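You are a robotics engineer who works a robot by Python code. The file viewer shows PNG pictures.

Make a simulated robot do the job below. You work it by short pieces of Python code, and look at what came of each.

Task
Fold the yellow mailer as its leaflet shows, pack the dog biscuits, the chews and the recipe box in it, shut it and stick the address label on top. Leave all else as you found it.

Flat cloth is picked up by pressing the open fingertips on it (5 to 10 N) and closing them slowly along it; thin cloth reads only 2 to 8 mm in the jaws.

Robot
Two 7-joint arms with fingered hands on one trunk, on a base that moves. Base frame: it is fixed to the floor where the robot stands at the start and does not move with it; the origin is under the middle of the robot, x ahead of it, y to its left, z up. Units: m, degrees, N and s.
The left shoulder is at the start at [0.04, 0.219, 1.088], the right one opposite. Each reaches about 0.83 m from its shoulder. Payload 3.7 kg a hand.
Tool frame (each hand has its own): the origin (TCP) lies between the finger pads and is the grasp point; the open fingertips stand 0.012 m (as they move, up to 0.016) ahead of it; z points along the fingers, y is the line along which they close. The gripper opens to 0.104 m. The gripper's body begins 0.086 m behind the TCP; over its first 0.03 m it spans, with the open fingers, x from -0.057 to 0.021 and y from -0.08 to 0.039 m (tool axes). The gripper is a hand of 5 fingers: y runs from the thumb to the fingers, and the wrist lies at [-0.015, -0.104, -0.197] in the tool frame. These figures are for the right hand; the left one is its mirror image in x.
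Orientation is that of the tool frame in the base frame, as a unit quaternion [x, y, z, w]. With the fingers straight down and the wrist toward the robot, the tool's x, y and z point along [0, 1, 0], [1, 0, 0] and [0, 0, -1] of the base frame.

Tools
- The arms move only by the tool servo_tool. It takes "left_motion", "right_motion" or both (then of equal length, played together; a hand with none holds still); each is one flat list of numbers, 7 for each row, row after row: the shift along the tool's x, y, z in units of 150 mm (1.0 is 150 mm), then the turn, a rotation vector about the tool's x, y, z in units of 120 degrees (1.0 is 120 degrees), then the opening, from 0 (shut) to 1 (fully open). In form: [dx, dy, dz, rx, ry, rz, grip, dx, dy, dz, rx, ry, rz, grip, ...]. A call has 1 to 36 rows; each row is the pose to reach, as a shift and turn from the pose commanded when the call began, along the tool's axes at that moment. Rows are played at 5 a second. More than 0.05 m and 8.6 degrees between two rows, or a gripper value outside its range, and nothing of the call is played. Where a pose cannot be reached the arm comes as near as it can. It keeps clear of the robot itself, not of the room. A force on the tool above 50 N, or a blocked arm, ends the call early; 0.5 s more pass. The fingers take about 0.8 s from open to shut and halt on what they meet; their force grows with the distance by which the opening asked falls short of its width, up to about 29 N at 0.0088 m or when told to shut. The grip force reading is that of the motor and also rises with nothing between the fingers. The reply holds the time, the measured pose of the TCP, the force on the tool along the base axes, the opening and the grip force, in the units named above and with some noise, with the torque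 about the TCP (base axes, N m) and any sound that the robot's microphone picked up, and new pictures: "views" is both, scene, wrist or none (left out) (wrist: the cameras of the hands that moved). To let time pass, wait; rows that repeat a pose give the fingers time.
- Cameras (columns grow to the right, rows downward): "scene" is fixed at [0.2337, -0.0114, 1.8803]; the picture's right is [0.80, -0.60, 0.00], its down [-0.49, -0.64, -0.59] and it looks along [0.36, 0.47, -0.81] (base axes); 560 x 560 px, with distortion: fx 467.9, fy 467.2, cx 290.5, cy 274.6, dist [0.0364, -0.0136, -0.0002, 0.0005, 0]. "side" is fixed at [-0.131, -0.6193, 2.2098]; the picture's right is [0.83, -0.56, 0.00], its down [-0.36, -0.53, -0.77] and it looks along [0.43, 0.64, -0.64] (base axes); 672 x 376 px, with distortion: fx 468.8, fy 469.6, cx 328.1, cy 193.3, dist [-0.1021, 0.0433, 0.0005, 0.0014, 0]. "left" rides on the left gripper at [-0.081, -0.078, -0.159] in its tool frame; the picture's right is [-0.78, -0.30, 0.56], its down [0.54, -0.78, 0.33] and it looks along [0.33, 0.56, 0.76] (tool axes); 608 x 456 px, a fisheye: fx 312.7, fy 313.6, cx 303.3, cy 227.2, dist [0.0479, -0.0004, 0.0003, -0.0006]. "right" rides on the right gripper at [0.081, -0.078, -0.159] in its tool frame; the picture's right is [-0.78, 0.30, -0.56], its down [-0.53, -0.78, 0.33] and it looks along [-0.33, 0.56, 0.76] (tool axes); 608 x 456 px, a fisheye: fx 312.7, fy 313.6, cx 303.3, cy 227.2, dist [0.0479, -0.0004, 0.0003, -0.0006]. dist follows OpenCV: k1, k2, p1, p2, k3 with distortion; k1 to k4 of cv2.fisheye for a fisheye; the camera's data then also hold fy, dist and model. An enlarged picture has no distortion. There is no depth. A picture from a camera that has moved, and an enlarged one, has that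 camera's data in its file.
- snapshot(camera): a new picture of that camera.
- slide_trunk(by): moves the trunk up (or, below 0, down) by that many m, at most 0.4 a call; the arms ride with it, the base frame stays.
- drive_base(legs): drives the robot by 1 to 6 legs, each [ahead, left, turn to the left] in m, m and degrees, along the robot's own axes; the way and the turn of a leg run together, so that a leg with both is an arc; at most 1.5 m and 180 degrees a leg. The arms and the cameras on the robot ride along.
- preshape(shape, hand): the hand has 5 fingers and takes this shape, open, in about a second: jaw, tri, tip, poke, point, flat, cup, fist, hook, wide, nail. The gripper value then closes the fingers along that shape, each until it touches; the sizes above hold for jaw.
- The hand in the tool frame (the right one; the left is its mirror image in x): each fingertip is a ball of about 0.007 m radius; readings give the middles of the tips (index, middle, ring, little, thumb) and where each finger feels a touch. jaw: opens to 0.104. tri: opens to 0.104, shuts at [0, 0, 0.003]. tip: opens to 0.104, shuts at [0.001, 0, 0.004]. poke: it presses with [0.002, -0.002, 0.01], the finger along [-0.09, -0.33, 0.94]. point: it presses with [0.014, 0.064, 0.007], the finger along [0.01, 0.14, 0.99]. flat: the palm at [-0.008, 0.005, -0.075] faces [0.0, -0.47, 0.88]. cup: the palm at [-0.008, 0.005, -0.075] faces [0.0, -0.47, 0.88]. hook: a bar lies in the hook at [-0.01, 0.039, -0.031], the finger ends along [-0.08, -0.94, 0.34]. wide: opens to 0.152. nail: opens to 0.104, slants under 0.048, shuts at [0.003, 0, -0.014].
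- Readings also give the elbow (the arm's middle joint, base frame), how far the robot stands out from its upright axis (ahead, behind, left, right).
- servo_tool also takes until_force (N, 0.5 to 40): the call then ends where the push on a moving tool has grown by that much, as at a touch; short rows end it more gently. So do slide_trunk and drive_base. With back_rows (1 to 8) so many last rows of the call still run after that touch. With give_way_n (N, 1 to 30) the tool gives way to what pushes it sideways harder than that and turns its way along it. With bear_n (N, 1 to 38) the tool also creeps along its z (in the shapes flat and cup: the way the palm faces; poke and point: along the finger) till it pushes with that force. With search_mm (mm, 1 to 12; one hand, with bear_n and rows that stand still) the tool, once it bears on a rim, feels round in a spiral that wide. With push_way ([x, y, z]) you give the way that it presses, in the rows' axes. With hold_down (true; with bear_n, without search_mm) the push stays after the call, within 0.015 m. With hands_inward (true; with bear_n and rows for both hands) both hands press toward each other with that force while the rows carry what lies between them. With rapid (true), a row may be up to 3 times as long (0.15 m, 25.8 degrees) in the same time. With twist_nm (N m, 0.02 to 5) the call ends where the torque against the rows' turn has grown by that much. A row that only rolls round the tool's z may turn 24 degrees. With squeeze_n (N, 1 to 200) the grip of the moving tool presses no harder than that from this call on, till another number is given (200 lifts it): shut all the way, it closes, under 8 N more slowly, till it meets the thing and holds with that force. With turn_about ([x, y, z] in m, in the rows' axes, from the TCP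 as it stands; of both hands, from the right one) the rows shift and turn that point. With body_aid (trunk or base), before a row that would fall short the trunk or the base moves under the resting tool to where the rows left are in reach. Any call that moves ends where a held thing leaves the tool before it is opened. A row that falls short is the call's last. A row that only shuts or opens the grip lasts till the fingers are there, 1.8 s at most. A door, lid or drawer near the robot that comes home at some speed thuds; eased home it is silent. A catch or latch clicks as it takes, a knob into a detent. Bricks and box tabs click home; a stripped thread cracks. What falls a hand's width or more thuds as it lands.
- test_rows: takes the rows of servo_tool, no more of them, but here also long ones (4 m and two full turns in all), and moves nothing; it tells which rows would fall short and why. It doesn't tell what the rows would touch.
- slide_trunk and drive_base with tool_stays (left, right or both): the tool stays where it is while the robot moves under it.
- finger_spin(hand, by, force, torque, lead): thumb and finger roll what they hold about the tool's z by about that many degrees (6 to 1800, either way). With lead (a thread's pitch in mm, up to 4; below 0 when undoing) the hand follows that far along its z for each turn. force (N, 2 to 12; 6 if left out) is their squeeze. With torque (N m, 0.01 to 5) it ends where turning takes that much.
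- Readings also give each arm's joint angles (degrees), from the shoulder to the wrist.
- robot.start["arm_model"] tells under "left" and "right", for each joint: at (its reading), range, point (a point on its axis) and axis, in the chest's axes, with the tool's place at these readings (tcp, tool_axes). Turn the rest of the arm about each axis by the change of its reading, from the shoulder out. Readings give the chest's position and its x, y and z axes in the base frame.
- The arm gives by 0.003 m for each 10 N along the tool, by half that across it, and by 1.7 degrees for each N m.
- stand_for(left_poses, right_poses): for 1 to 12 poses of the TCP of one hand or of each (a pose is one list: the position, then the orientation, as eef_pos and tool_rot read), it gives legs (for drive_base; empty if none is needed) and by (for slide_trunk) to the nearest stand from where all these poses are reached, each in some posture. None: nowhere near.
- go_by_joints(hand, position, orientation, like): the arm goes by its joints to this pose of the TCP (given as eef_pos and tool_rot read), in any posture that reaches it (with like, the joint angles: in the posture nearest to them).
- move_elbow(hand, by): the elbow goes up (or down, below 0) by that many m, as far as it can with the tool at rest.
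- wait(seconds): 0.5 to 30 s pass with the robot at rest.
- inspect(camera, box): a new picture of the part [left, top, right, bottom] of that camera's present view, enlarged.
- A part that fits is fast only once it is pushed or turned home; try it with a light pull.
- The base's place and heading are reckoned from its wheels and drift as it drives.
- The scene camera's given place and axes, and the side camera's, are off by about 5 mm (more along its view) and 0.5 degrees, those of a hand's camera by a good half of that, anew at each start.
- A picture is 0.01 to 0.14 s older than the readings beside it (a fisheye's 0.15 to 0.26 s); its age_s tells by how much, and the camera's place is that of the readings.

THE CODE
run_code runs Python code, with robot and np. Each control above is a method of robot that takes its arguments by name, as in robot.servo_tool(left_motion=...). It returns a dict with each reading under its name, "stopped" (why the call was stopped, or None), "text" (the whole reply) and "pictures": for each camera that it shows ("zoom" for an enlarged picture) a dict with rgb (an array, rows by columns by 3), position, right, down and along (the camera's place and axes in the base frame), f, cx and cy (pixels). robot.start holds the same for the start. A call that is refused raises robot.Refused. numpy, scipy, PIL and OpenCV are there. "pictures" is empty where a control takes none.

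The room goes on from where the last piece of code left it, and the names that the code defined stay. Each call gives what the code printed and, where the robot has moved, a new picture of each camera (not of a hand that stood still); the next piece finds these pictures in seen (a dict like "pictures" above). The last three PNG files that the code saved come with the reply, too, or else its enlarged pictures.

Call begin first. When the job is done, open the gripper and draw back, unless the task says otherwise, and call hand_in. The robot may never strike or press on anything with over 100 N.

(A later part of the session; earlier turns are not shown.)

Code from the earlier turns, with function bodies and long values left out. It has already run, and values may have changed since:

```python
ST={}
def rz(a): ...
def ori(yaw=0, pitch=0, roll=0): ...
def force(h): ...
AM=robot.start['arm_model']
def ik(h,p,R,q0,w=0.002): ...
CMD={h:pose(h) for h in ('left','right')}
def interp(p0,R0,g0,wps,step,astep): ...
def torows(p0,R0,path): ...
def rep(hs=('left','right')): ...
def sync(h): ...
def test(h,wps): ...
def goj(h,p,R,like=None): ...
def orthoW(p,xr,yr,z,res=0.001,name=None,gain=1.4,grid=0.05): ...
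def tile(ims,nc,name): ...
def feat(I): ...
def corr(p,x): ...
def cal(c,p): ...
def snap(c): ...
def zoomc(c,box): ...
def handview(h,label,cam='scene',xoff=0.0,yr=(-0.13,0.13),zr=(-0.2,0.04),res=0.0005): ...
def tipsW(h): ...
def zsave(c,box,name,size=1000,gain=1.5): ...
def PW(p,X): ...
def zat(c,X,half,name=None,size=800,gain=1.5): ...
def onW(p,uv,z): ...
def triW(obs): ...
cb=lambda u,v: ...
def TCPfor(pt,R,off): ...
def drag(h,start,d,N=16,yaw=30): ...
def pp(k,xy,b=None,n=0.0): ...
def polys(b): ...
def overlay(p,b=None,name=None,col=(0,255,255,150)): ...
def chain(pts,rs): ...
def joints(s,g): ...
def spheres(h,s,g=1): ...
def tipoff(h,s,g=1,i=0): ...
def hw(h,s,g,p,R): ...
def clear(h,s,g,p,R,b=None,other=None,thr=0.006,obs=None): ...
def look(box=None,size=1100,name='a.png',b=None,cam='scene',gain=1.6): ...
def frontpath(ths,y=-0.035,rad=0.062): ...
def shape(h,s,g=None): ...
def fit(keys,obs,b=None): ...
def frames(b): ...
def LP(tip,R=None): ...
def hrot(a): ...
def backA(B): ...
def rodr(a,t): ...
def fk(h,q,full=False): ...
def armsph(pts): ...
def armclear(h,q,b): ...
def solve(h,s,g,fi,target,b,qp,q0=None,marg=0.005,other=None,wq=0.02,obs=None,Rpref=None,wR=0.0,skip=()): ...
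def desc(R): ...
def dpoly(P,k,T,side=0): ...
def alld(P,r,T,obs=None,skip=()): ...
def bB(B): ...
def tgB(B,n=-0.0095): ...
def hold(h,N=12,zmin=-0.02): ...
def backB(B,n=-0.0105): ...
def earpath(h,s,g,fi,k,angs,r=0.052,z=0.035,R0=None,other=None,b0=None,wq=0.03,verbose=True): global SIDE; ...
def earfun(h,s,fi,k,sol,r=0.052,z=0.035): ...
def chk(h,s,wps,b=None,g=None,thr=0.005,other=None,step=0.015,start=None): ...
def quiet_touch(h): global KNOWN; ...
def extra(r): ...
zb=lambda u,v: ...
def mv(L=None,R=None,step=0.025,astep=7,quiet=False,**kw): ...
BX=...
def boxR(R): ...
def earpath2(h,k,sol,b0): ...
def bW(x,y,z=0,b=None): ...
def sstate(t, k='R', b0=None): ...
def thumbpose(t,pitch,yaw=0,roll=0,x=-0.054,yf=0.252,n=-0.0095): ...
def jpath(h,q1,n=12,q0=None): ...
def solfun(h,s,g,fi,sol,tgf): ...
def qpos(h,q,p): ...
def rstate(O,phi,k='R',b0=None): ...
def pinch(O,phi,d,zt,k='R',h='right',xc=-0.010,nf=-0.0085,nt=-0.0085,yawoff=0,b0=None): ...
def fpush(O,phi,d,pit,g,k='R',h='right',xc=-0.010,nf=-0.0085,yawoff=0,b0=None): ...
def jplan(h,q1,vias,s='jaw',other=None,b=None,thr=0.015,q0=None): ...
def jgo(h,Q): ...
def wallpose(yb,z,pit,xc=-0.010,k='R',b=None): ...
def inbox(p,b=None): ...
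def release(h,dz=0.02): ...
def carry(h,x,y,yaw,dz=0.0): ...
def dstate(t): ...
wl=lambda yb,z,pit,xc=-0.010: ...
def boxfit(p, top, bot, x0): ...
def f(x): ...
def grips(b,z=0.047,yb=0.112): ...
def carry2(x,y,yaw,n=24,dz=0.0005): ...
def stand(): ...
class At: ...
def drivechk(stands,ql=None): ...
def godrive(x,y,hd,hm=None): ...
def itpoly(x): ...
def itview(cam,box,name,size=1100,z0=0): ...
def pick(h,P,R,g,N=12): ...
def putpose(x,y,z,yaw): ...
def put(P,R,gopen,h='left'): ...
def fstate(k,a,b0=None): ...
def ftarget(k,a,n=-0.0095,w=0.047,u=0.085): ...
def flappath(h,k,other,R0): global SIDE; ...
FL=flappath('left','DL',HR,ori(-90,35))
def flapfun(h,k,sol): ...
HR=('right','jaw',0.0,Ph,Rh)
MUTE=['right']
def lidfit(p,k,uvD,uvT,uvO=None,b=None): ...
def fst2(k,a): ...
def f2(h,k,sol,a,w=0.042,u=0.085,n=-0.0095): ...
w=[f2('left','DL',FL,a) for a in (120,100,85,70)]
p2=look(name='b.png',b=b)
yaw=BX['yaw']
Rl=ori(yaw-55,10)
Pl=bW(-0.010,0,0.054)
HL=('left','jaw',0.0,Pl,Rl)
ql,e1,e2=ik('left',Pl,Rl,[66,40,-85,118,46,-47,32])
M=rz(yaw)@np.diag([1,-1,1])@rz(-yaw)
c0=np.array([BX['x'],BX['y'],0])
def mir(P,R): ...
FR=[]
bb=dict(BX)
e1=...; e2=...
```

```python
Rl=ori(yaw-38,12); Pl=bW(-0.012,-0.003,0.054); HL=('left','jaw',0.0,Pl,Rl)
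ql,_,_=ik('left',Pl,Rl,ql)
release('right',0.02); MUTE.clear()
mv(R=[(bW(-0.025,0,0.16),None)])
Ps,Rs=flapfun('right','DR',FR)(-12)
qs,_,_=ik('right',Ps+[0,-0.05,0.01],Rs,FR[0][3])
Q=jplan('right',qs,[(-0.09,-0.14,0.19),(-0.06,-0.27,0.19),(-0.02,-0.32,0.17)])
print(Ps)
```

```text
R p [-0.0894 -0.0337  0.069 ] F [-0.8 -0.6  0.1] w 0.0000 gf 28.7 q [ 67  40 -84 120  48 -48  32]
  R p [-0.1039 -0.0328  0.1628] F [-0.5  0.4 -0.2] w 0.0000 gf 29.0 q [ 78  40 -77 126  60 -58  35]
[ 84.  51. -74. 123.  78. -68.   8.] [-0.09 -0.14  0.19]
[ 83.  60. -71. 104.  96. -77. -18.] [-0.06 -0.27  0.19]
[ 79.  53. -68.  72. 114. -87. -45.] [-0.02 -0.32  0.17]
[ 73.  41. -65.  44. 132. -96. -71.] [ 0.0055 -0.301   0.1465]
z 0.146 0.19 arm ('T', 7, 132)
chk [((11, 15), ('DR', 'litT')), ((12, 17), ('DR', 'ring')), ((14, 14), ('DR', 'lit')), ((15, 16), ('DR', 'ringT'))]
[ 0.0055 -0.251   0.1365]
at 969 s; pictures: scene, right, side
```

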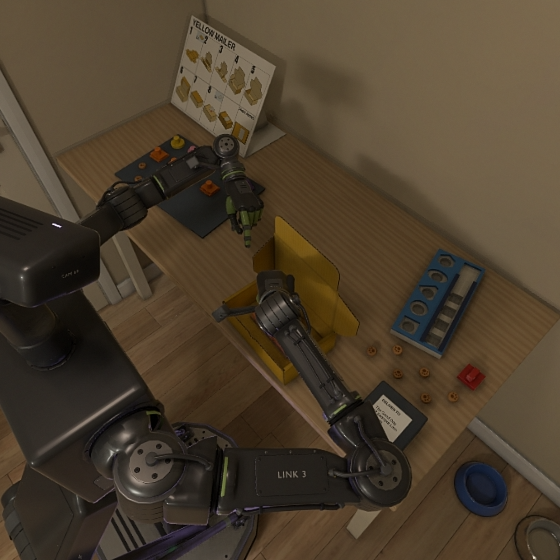

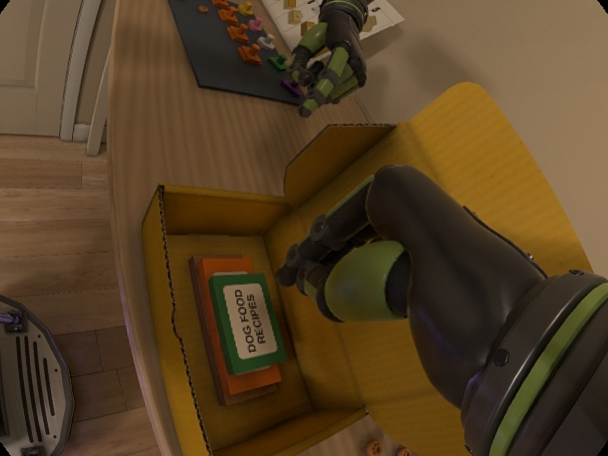

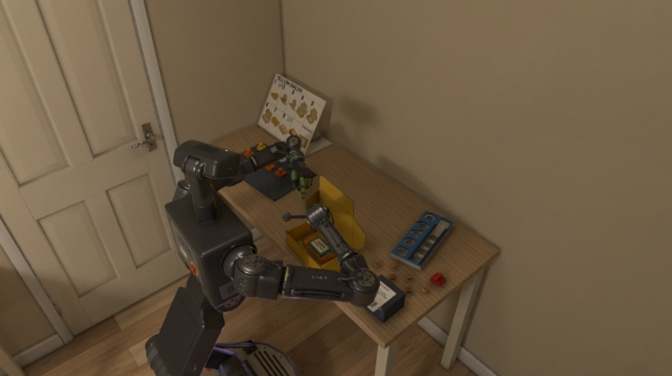

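```python
Q=jplan('right',qs,[(-0.10,-0.14,0.19),(-0.085,-0.27,0.19),(-0.04,-0.33,0.17)])
jgo('right',Q)
shape('right','point')
mv(L=[(CMD['left'][0]+[-0.03,0.05,0.03],None)])
shape('left','jaw',0.0)
qa,_,_=ik('left',Pl+[-0.01,0,0.10],Rl,ql)
QL=jplan('left',qa,[(-0.09,0.21,0.18),(-0.125,0.13,0.18),(-0.12,0.04,0.17)])
```

```text
[ 84.  52. -74. 126.  78. -68.   8.] [-0.1  -0.14  0.19]
[ 84.  63. -71. 111.  96. -77. -18.] [-0.085 -0.27   0.19 ]
[ 78.  57. -68.  77. 114. -87. -45.] [-0.04 -0.33  0.17]
[ 73.  41. -65.  44. 132. -96. -71.] [ 0.0055 -0.301   0.1465]
z 0.146 0.19 arm ('T', 7, 135)
chk []
  R p [-0.0986 -0.1408  0.1891] F [ 0.7 -0.4  0. ] w 0.0000 gf 29.2 q [ 85  52 -73 125  79 -69   8]
  R p [-0.0842 -0.2686  0.1825] F [0.2 0.2 0.3] w 0.0000 gf 29.0 q [ 83  63 -71 111  96 -77 -18]
  R p [-0.0415 -0.3301  0.1624] F [ 0.2 -0.3  0. ] w 0.0000 gf 28.8 q [ 78  57 -68  77 114 -87 -45]
  R p [ 0.0063 -0.3006  0.1386] F [0.3 0.6 0.1] w 0.0000 gf 29.0 q [ 72  41 -62  44 130 -96 -71]
  L p [-0.0474  0.2281  0.1654] F [-0.1  0.   0.4] w 0.0961 gf 0.1 q [  59   45  -40   62  124 -109  -62]
[  66.   53.  -48.  100.  103. -101.  -33.] [-0.09  0.21  0.18]
[ 72.  50. -57. 128.  82. -92.  -4.] [-0.125  0.13   0.18 ]
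[ 72.  41. -65. 133.  62. -84.  26.] [-0.12  0.04  0.17]
[ 70.  34. -73. 131.  41. -75.  55.] [-0.1005 -0.0368  0.156 ]
z 0.156 0.18 arm ('DL', 6, 137)
chk [((10, 21), ('DL', 'lit')), ((10, 21), ('DL', 'litT'))]
at 985 s; pictures: scene, right, left, side
```

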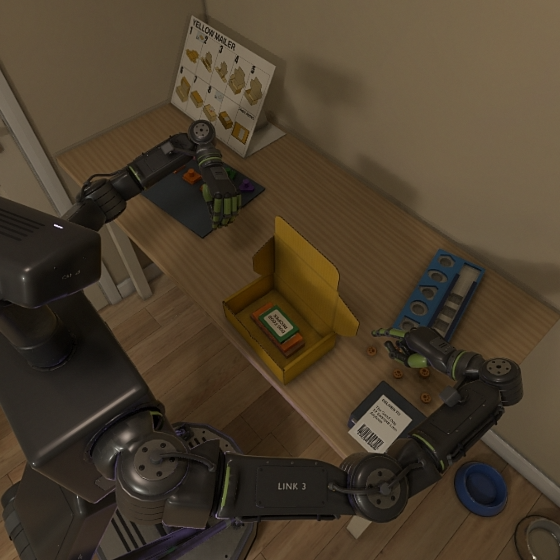

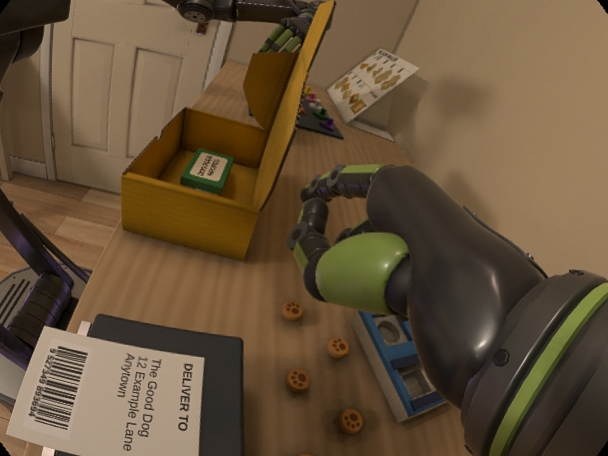

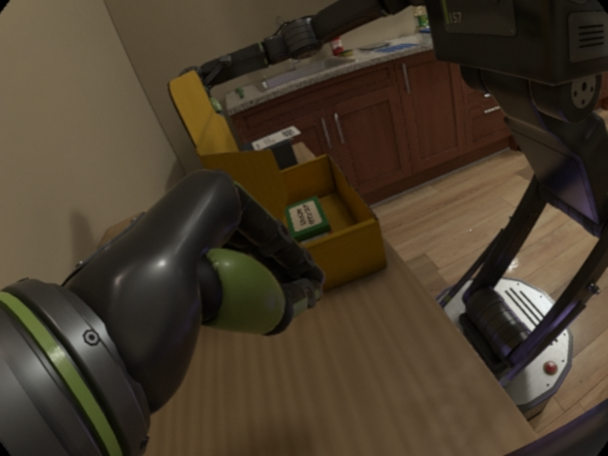

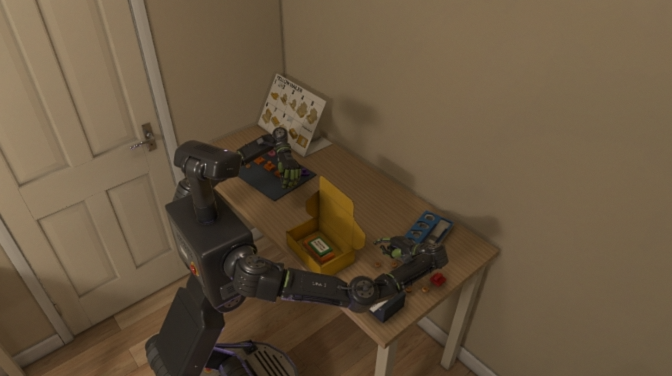

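```python
print(AM['left']['range'])
p=look(name='a.png')
QL=jplan('left',qa,[(-0.09,0.22,0.17),(-0.13,0.14,0.155),(-0.125,0.04,0.15)])
```

```text
[[-66.0, 170.0], [-23.0, 147.0], [-147.0, 147.0], [2.0, 144.0], [-164.0, 164.0], [-115.0, 115.0], [-172.0, 172.0]]
[  65.   54.  -48.   98.  103. -101.  -33.] [-0.09  0.22  0.17]
[ 68.  51. -57. 126.  82. -92.  -4.] [-0.13   0.14   0.155]
[ 69.  41. -65. 132.  62. -84.  26.] [-0.125  0.04   0.15 ]
[ 70.  34. -73. 131.  41. -75.  55.] [-0.1005 -0.0368  0.156 ]
z 0.148 0.17 arm ('DL', 6, 137)
chk [((9, 20), ('DL', 'lit')), ((13, 21), ('DL', 'litT'))]
at 985 s; pictures: a.png
```

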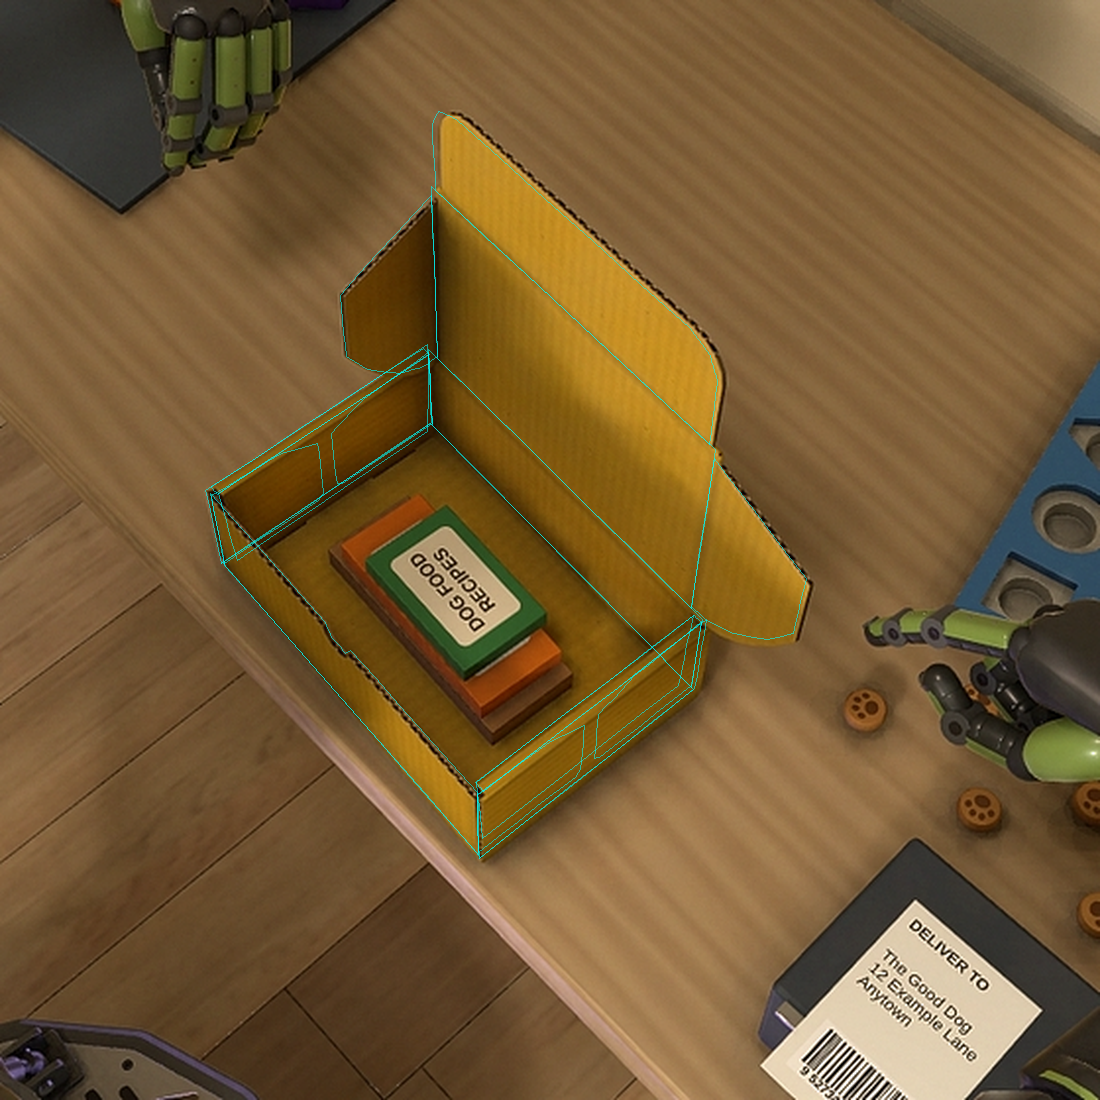

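```python
for nm,uv,z in [('brown FL',(330,546),0.018),('brown FR',(492,728),0.018),('brown BR',(571,672),0.018),('brown FR bot',(492,744),0.004),('orange FL',(342,546),0.032),('orange FR',(481,703),0.032),('orange BR',(562,650),0.032),('orange BL',(416,495),0.032),('green FL',(367,558),0.045),('green FR',(468,668),0.045),('green BR',(548,613),0.045),('green BL',(447,505),0.045)]:
    print(nm,inbox(onW(p,uv,z)))
QL=jplan('left',qa,[(-0.10,0.22,0.17),(-0.14,0.14,0.155),(-0.13,0.04,0.15)])
jgo('left',QL)
mv(L=[(Pl+[0,0,0.03],Rl),(Pl+[0,0,0.014],Rl)])
MUTE[:]=['left']
hold('left',14,zmin=0.045)
```

```text
brown FL [[-0.0274  0.0784  0.016 ]]
brown FR [[-0.0294 -0.0698  0.016 ]]
brown BR [[ 0.0257 -0.0716  0.016 ]]
brown FR bot [[-0.0312 -0.0718  0.002 ]]
orange FL [[-0.0266  0.0666  0.03  ]]
orange FR [[-0.0289 -0.0599  0.03  ]]
orange BR [[ 0.0257 -0.0635  0.03  ]]
orange BL [[0.0269 0.0666 0.03  ]]
green FL [[-0.0248  0.0447  0.043 ]]
green FR [[-0.0252 -0.0445  0.043 ]]
green BR [[ 0.0298 -0.0465  0.043 ]]
green BL [[0.0313 0.0433 0.043 ]]
[  64.   55.  -48.  101.  103. -101.  -33.] [-0.1   0.22  0.17]
[ 67.  51. -57. 128.  82. -92.  -4.] [-0.14   0.14   0.155]
[ 69.  41. -65. 133.  62. -84.  26.] [-0.13  0.04  0.15]
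[ 70.  34. -73. 131.  41. -75.  55.] [-0.1005 -0.0368  0.156 ]
z 0.149 0.17 arm ('DL', 6, 137)
chk []
  L p [-0.1012  0.2197  0.1706] F [0.1 0.5 0.5] w 0.0000 gf 29.7 q [  64   54  -47  102  102 -102  -32]
  L p [-0.1409  0.1398  0.1559] F [ 0.4  0.1 -0.8] w 0.0000 gf 29.3 q [ 66  50 -55 129  82 -94  -3]
  L p [-0.131   0.0404  0.1501] F [-0.7  0.6  0.4] w 0.0000 gf 29.2 q [ 68  40 -64 133  61 -85  26]
  L p [-0.1015 -0.0388  0.1557] F [ 0.2 -0.   0.4] w 0.0000 gf 29.3 q [ 68  33 -71 130  40 -77  54]
  L p [-0.0895 -0.0377  0.0696] F [0.7 0.1 0. ] w 0.0000 gf 29.1 q [ 58  35 -77 125  27 -66  52]
  >> stopped in row 6 (left hand): the force on the tool changed by as much as was asked; the commanded pose now lies on the row's line, as far along as the tool got
  L p [-0.0894 -0.036   0.0579] F [-0.1  1.2 14.1] w 0.0000 gf 28.8 q [ 56  35 -78 124  25 -64  52]
at 996 s; pictures: scene, left, side
```

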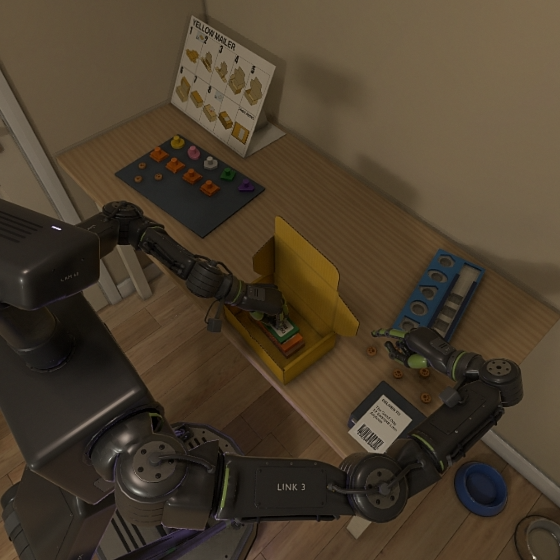

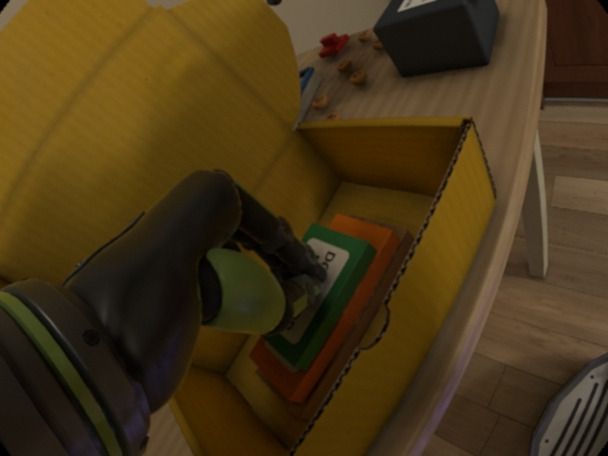

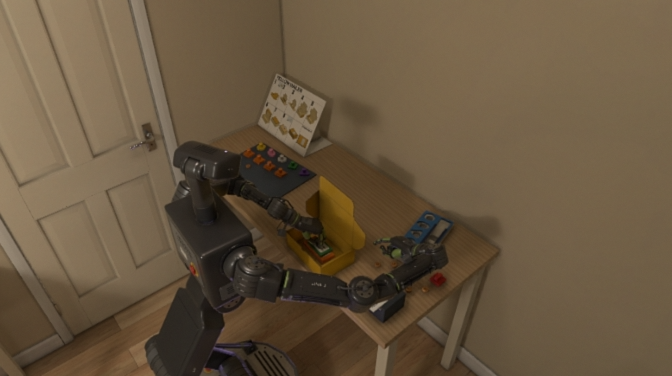

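```python
fr=flapfun('right','DR',FR)
P0,R0=fr(-12)
chk('right','point',[(P0+[0.01,-0.03,0],R0),(P0+[0.005,0,0],R0)])
mv(R=[(P0+[0.01,-0.03,0],R0),(P0+[0.005,0,0],R0)],step=0.015)
for a in (-12,0,10,25):
    mv(R=[fr(a)],step=0.006)
for a in (35,45,58,70):
    mv(R=[fr(a)],step=0.006)
robot.wait(seconds=0.5)
p=look(name='a.png',b=fstate('DR',70))
```

```text
chk []
  R p [ 0.0107 -0.2497  0.1352] F [0.7 0.7 0.4] w 0.0000 gf 0.1 q [ 70  39 -61  51 128 -90 -66]
  R p [ 0.0058 -0.2509  0.1354] F [ 0.1 -1.   0.1] w 0.0000 gf 0.1 q [ 69  40 -60  53 129 -89 -65]
  R p [-0.0006 -0.2526  0.1355] F [-0.1 -0.7 -0.1] w 0.0000 gf 0.0 q [ 69  40 -61  52 129 -92 -66]
  >> right_touch: [[0.0174, 0.064, 0.0028], -, -, -, -]
  R p [-0.0172 -0.2511  0.1356] F [ 1.6  0.2 -0.3] w 0.0000 gf 0.1 q [ 68  41 -60  55 129 -93 -65]
  >> right_touch: [[0.0182, 0.0684, 0.005], -, -, -, -]
  R p [-0.0339 -0.2521  0.1303] F [ 1.1 -0.4  0. ] w 0.0962 gf 0.2 q [ 68  41 -62  55 131 -96 -67]
  >> right_touch: [[0.0184, 0.0645, 0.0062], -, -, -, -]
  R p [-0.0418 -0.2469  0.1288] F [ 3.5 -1.   0.1] w 0.0962 gf 0.0 q [ 67  42 -62  59 131 -96 -67]
  >> right_touch: [[0.0193, 0.0657, 0.0056], -, -, -, -]
  R p [-0.0457 -0.2451  0.1277] F [ 2.8 -2.4 -1. ] w 0.0962 gf 0.0 q [ 66  42 -62  59 131 -96 -67]
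  >> right_touch: [[0.0194, 0.0679, 0.005], -, -, -, -]
  R p [-0.0483 -0.2368  0.1276] F [ 1.4 -2.7 -0.5] w 0.0000 gf 0.1 q [ 66  41 -61  60 131 -96 -67]
  >> right_touch: [[0.0189, 0.0692, 0.0046], -, -, -, -]
  R p [-0.0492 -0.2267  0.1292] F [ 0.  -2.3  0. ] w 0.0000 gf 0.1 q [ 66  40 -61  60 131 -96 -67]
at 1005 s; pictures: scene, right, side, a.png
```

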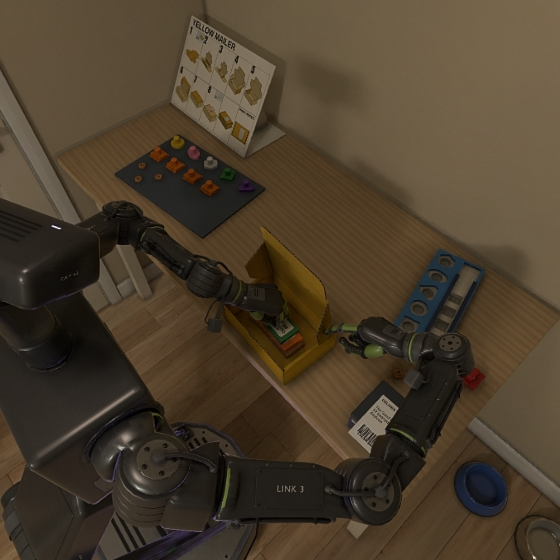

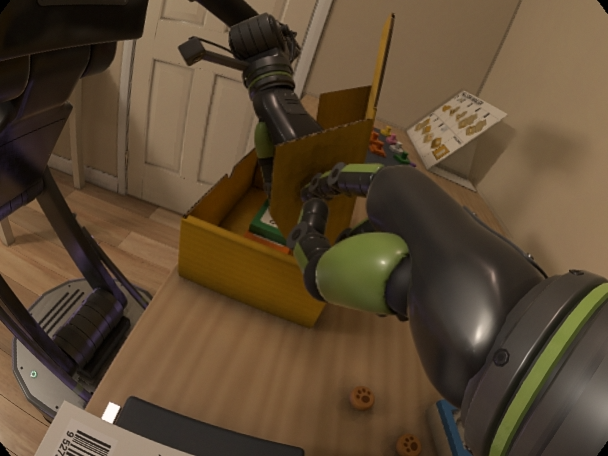

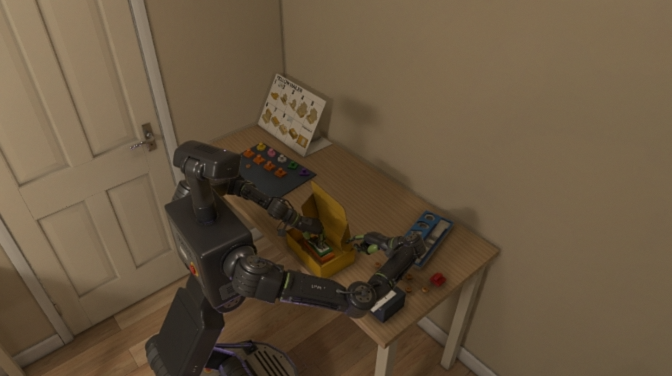

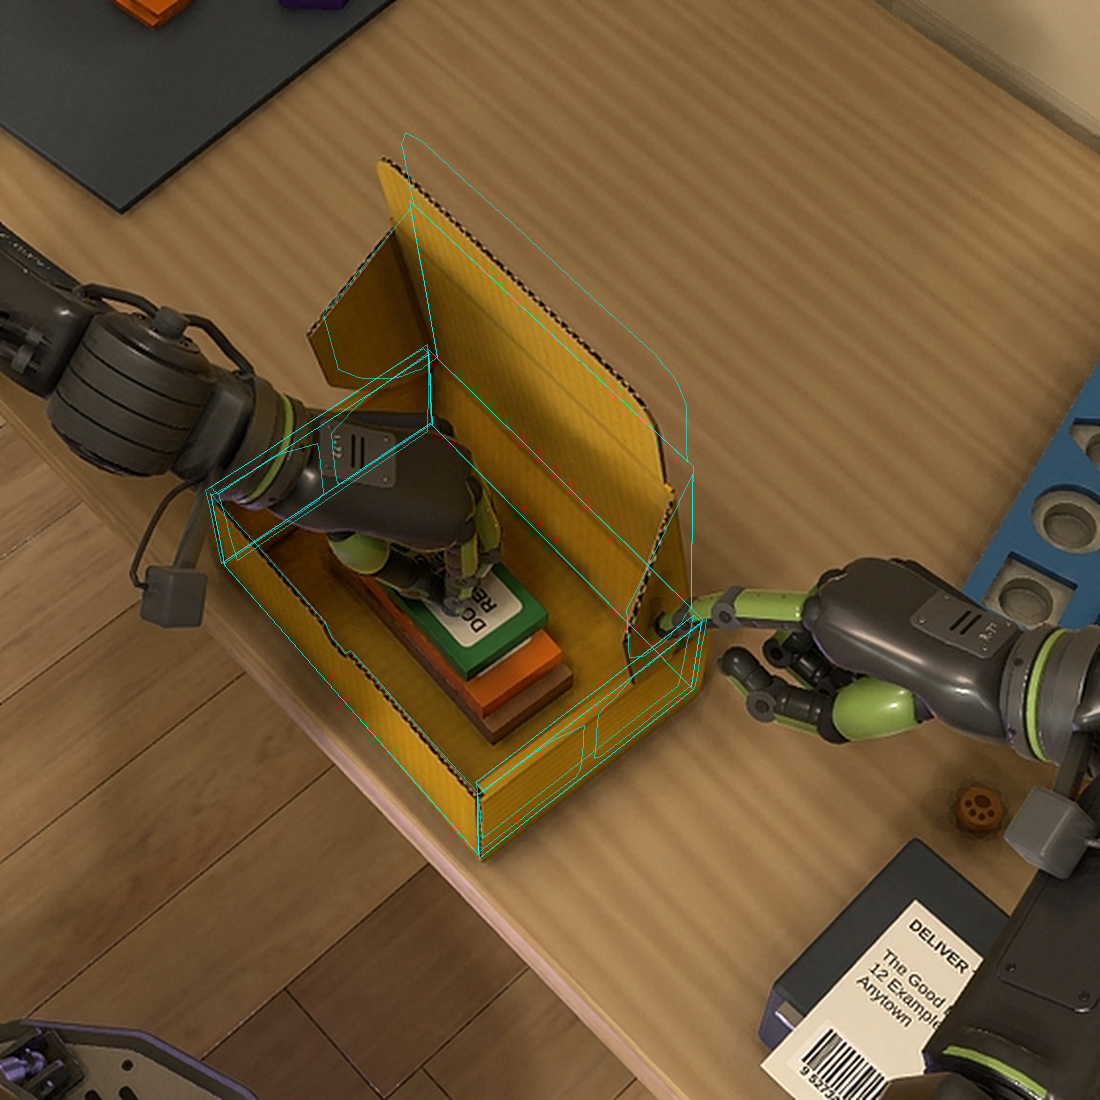

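```python
mv(R=[fr(a) for a in (80,90,100)],step=0.006)
robot.wait(seconds=0.5)
p1=look(name='a.png',b=fstate('DR',100))
mv(R=[f2('right','DR',FR,a) for a in (85,70,55,45)],step=0.008)
robot.wait(seconds=0.5)
b=dict(BX); b['DR']=58
p2=look(name='b.png',b=b)
```

```text
>> right_touch: [[0.0097, 0.0687, 0.0048], -, -, -, -]
  R p [-0.0422 -0.2034  0.135 ] F [-0.4 -1.9 -1.4] w 0.0961 gf 0.1 q [ 66  38 -60  61 131 -95 -66]
  R p [-0.0282 -0.2393  0.1354] F [-0.5  0.4  0.4] w 0.0000 gf 0.0 q [ 70  38 -64  52 131 -98 -69]
at 1010 s; pictures: scene, right, side, a.png, b.png
```

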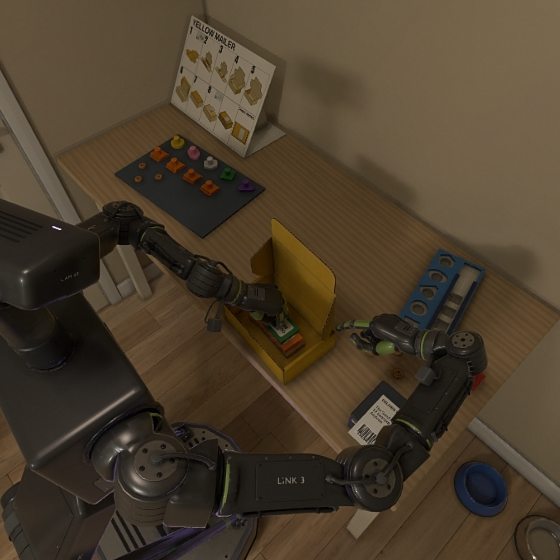

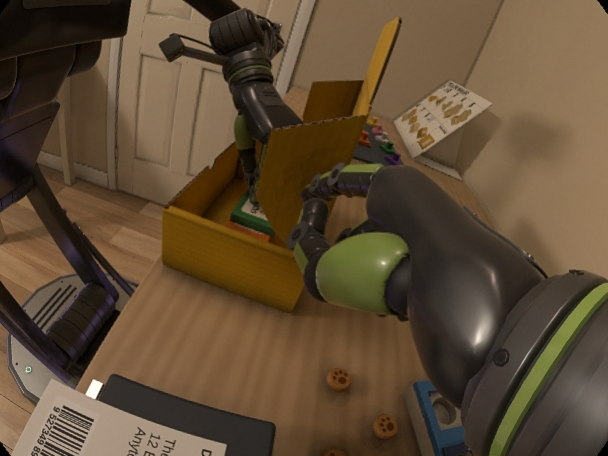

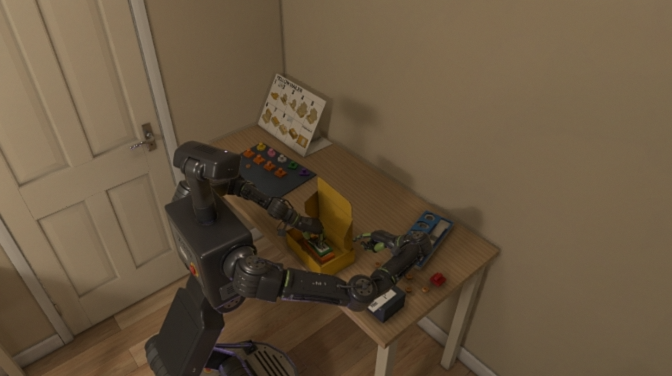

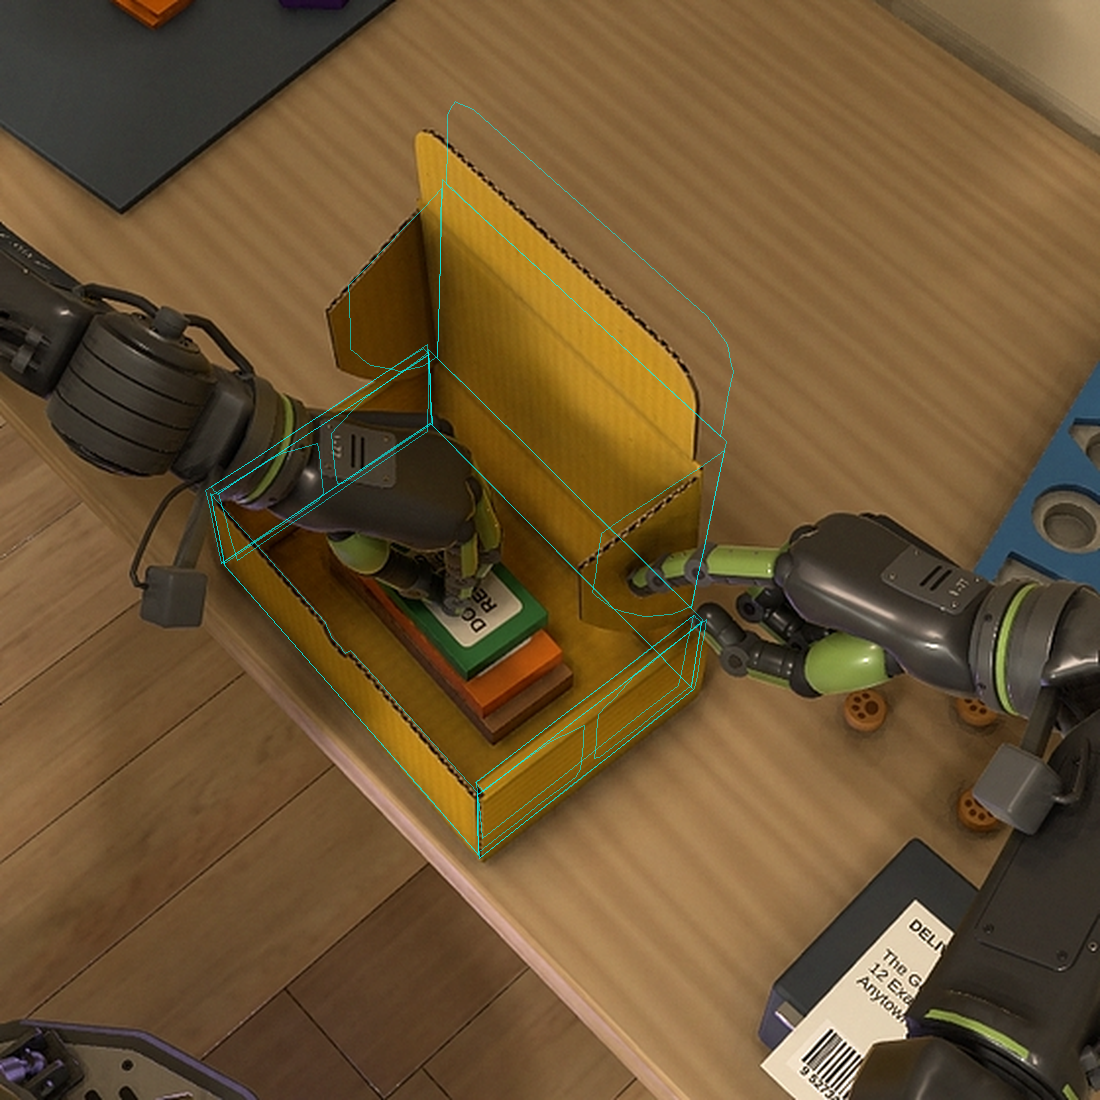

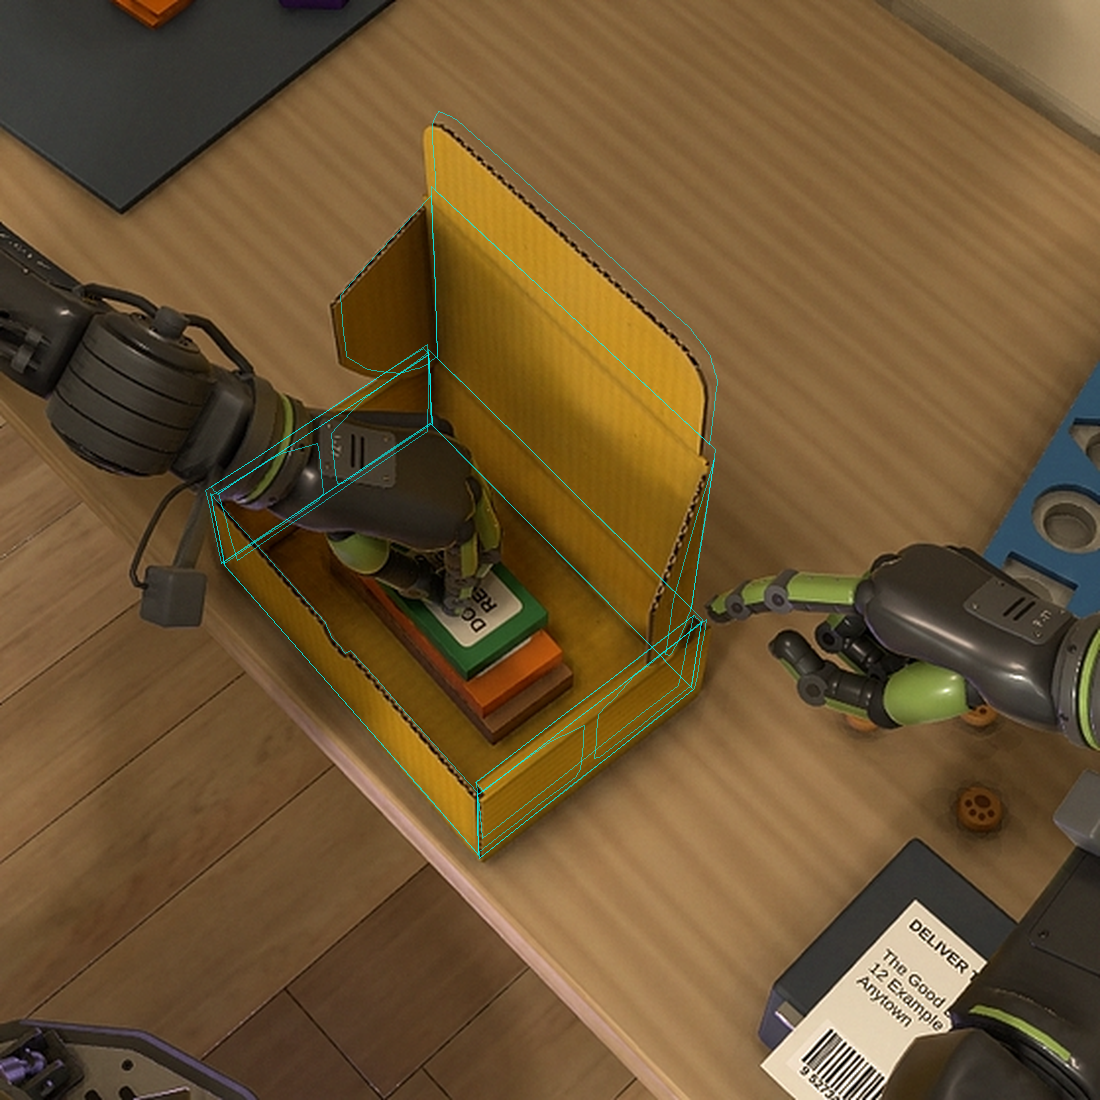

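```python
b=fit(['DR','Lid'],[(p1,'DR',(0.274,-0.174),(580,567)),(p1,'Lid',(0.304,-0.107),(701,466))],dict(BX,DR=100))
b=fit(['DR','Lid','DL'],[(p2,'DR',(0.274,-0.174),(651,618)),(p2,'Lid',(0.304,-0.107),(710,461)),(p2,'DL',(0.274,0.174),(332,305))],dict(BX,DR=60))
BX.update(Lid=b['Lid'],DR=b['DR'])
mv(R=[f2('right','DR',FR,a) for a in (60,75,90,100,110,118,124,128)],step=0.005)
robot.wait(seconds=0.5)
p1=look(name='a.png',b=fst2('DR',128))
```

```text
{'DR': 96.8, 'Lid': 4.4} res mm [0.6 2.1]
{'DR': 61.4, 'Lid': 3.3, 'DL': 96.3} res mm [4.3 3.8 1.1]
  >> right_touch: [[0.0104, 0.0691, 0.0054], -, -, -, -]
  R p [-0.029  -0.1853  0.1351] F [-1.3 -1.8 -1.7] w 0.0961 gf 0.1 q [ 67  36 -61  60 131 -91 -66]
at 1014 s; pictures: scene, right, side, a.png
```

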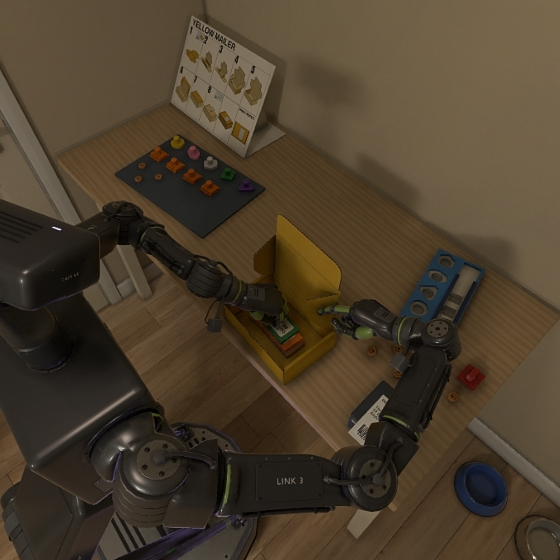

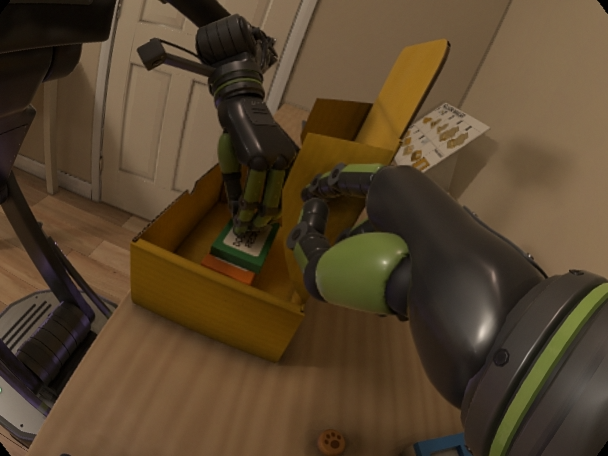

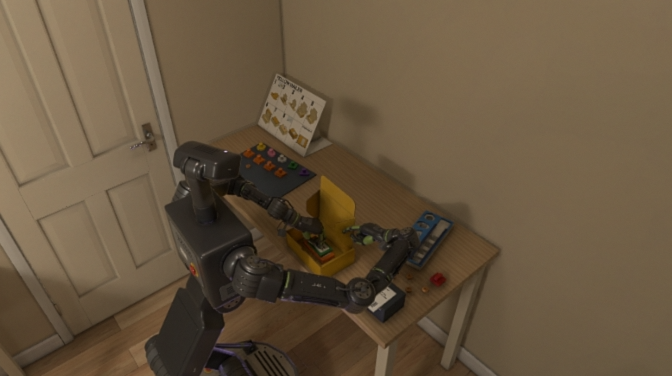

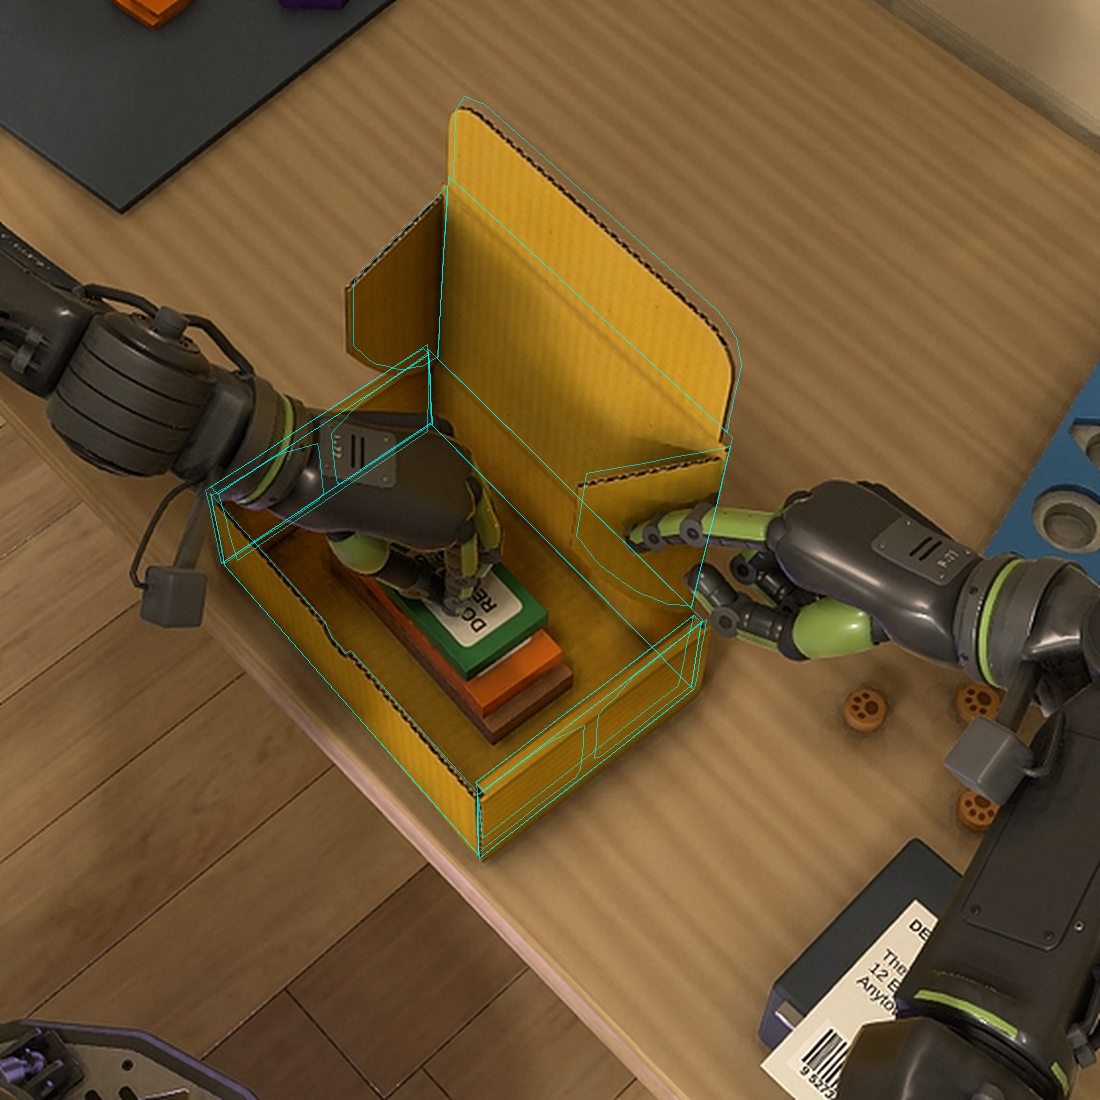

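```python
b=fit(['DR','Lid'],[(p1,'DR',(0.274,-0.174),(579,486)),(p1,'Lid',(0.304,-0.107),(727,445)),(p1,'DL',(0.274,0.174),(347,290))],dict(BX,DR=125))
mv(R=[f2('right','DR',FR,a) for a in (131,134)],step=0.004)
robot.wait(seconds=0.4)
w=[f2('right','DR',FR,a) for a in (120,100,85,70)]
w.append((w[-1][0]+[0,-0.03,0],w[-1][1]))
mv(R=w,step=0.008)
robot.wait(seconds=0.5)
p2=look(name='b.png',b=dict(BX,DR=93))
```

```text
{'DR': 125.6, 'Lid': -2.1} res mm [0.  1.6 1.2]
  >> right_touch: [[0.0106, 0.0696, 0.0059], -, -, -, -]
  R p [-0.0251 -0.1805  0.1354] F [-1.2 -2.7 -0.7] w 0.0000 gf 0.2 q [ 67  35 -61  59 131 -91 -66]
Traceback (most recent call last):
  File "code180", line 3, in <module>
    robot.wait(seconds=0.4)
    ~~~~~~~~~~^^^^^^^^^^^^^
Refused: 0.4 is not a number from 0.5 to 30
at 1015 s; pictures: scene, right, side
```

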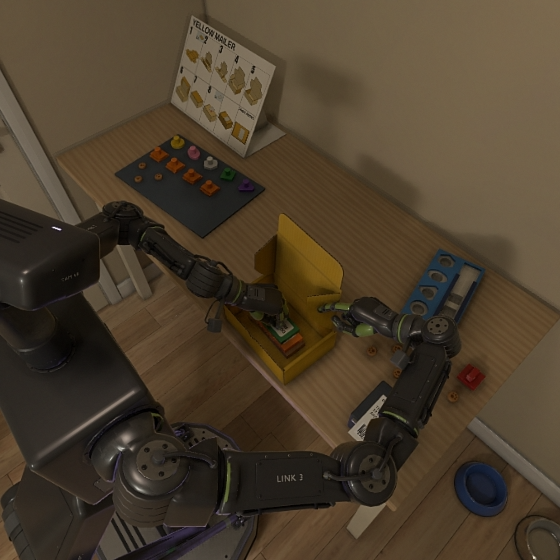

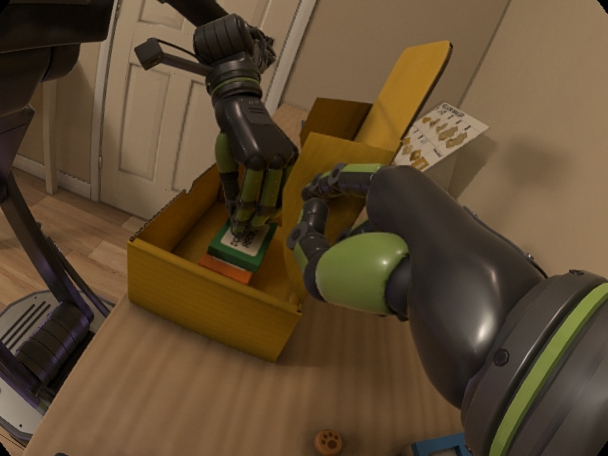

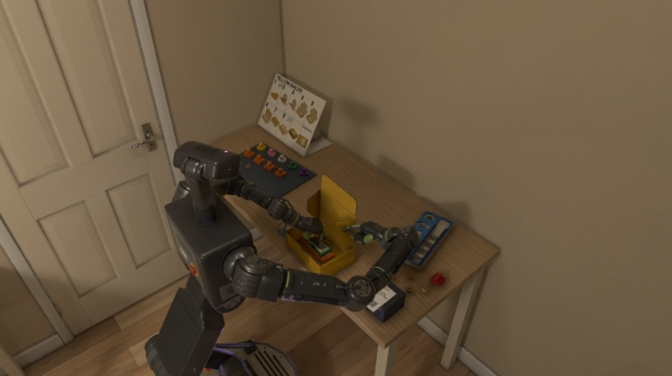

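```python
w=[f2('right','DR',FR,a) for a in (120,100,85,70)]
w.append((w[-1][0]+[0,-0.03,0],w[-1][1]))
mv(R=w,step=0.008)
robot.wait(seconds=0.5)
p2=look(name='b.png',b=dict(BX,DR=93))
```

```text
R p [-0.0406 -0.2563  0.1311] F [-0.   0.6 -0.8] w 0.0960 gf 0.1 q [  68   39  -61   52  131 -102  -71]
at 1018 s; pictures: scene, right, side, b.png
```

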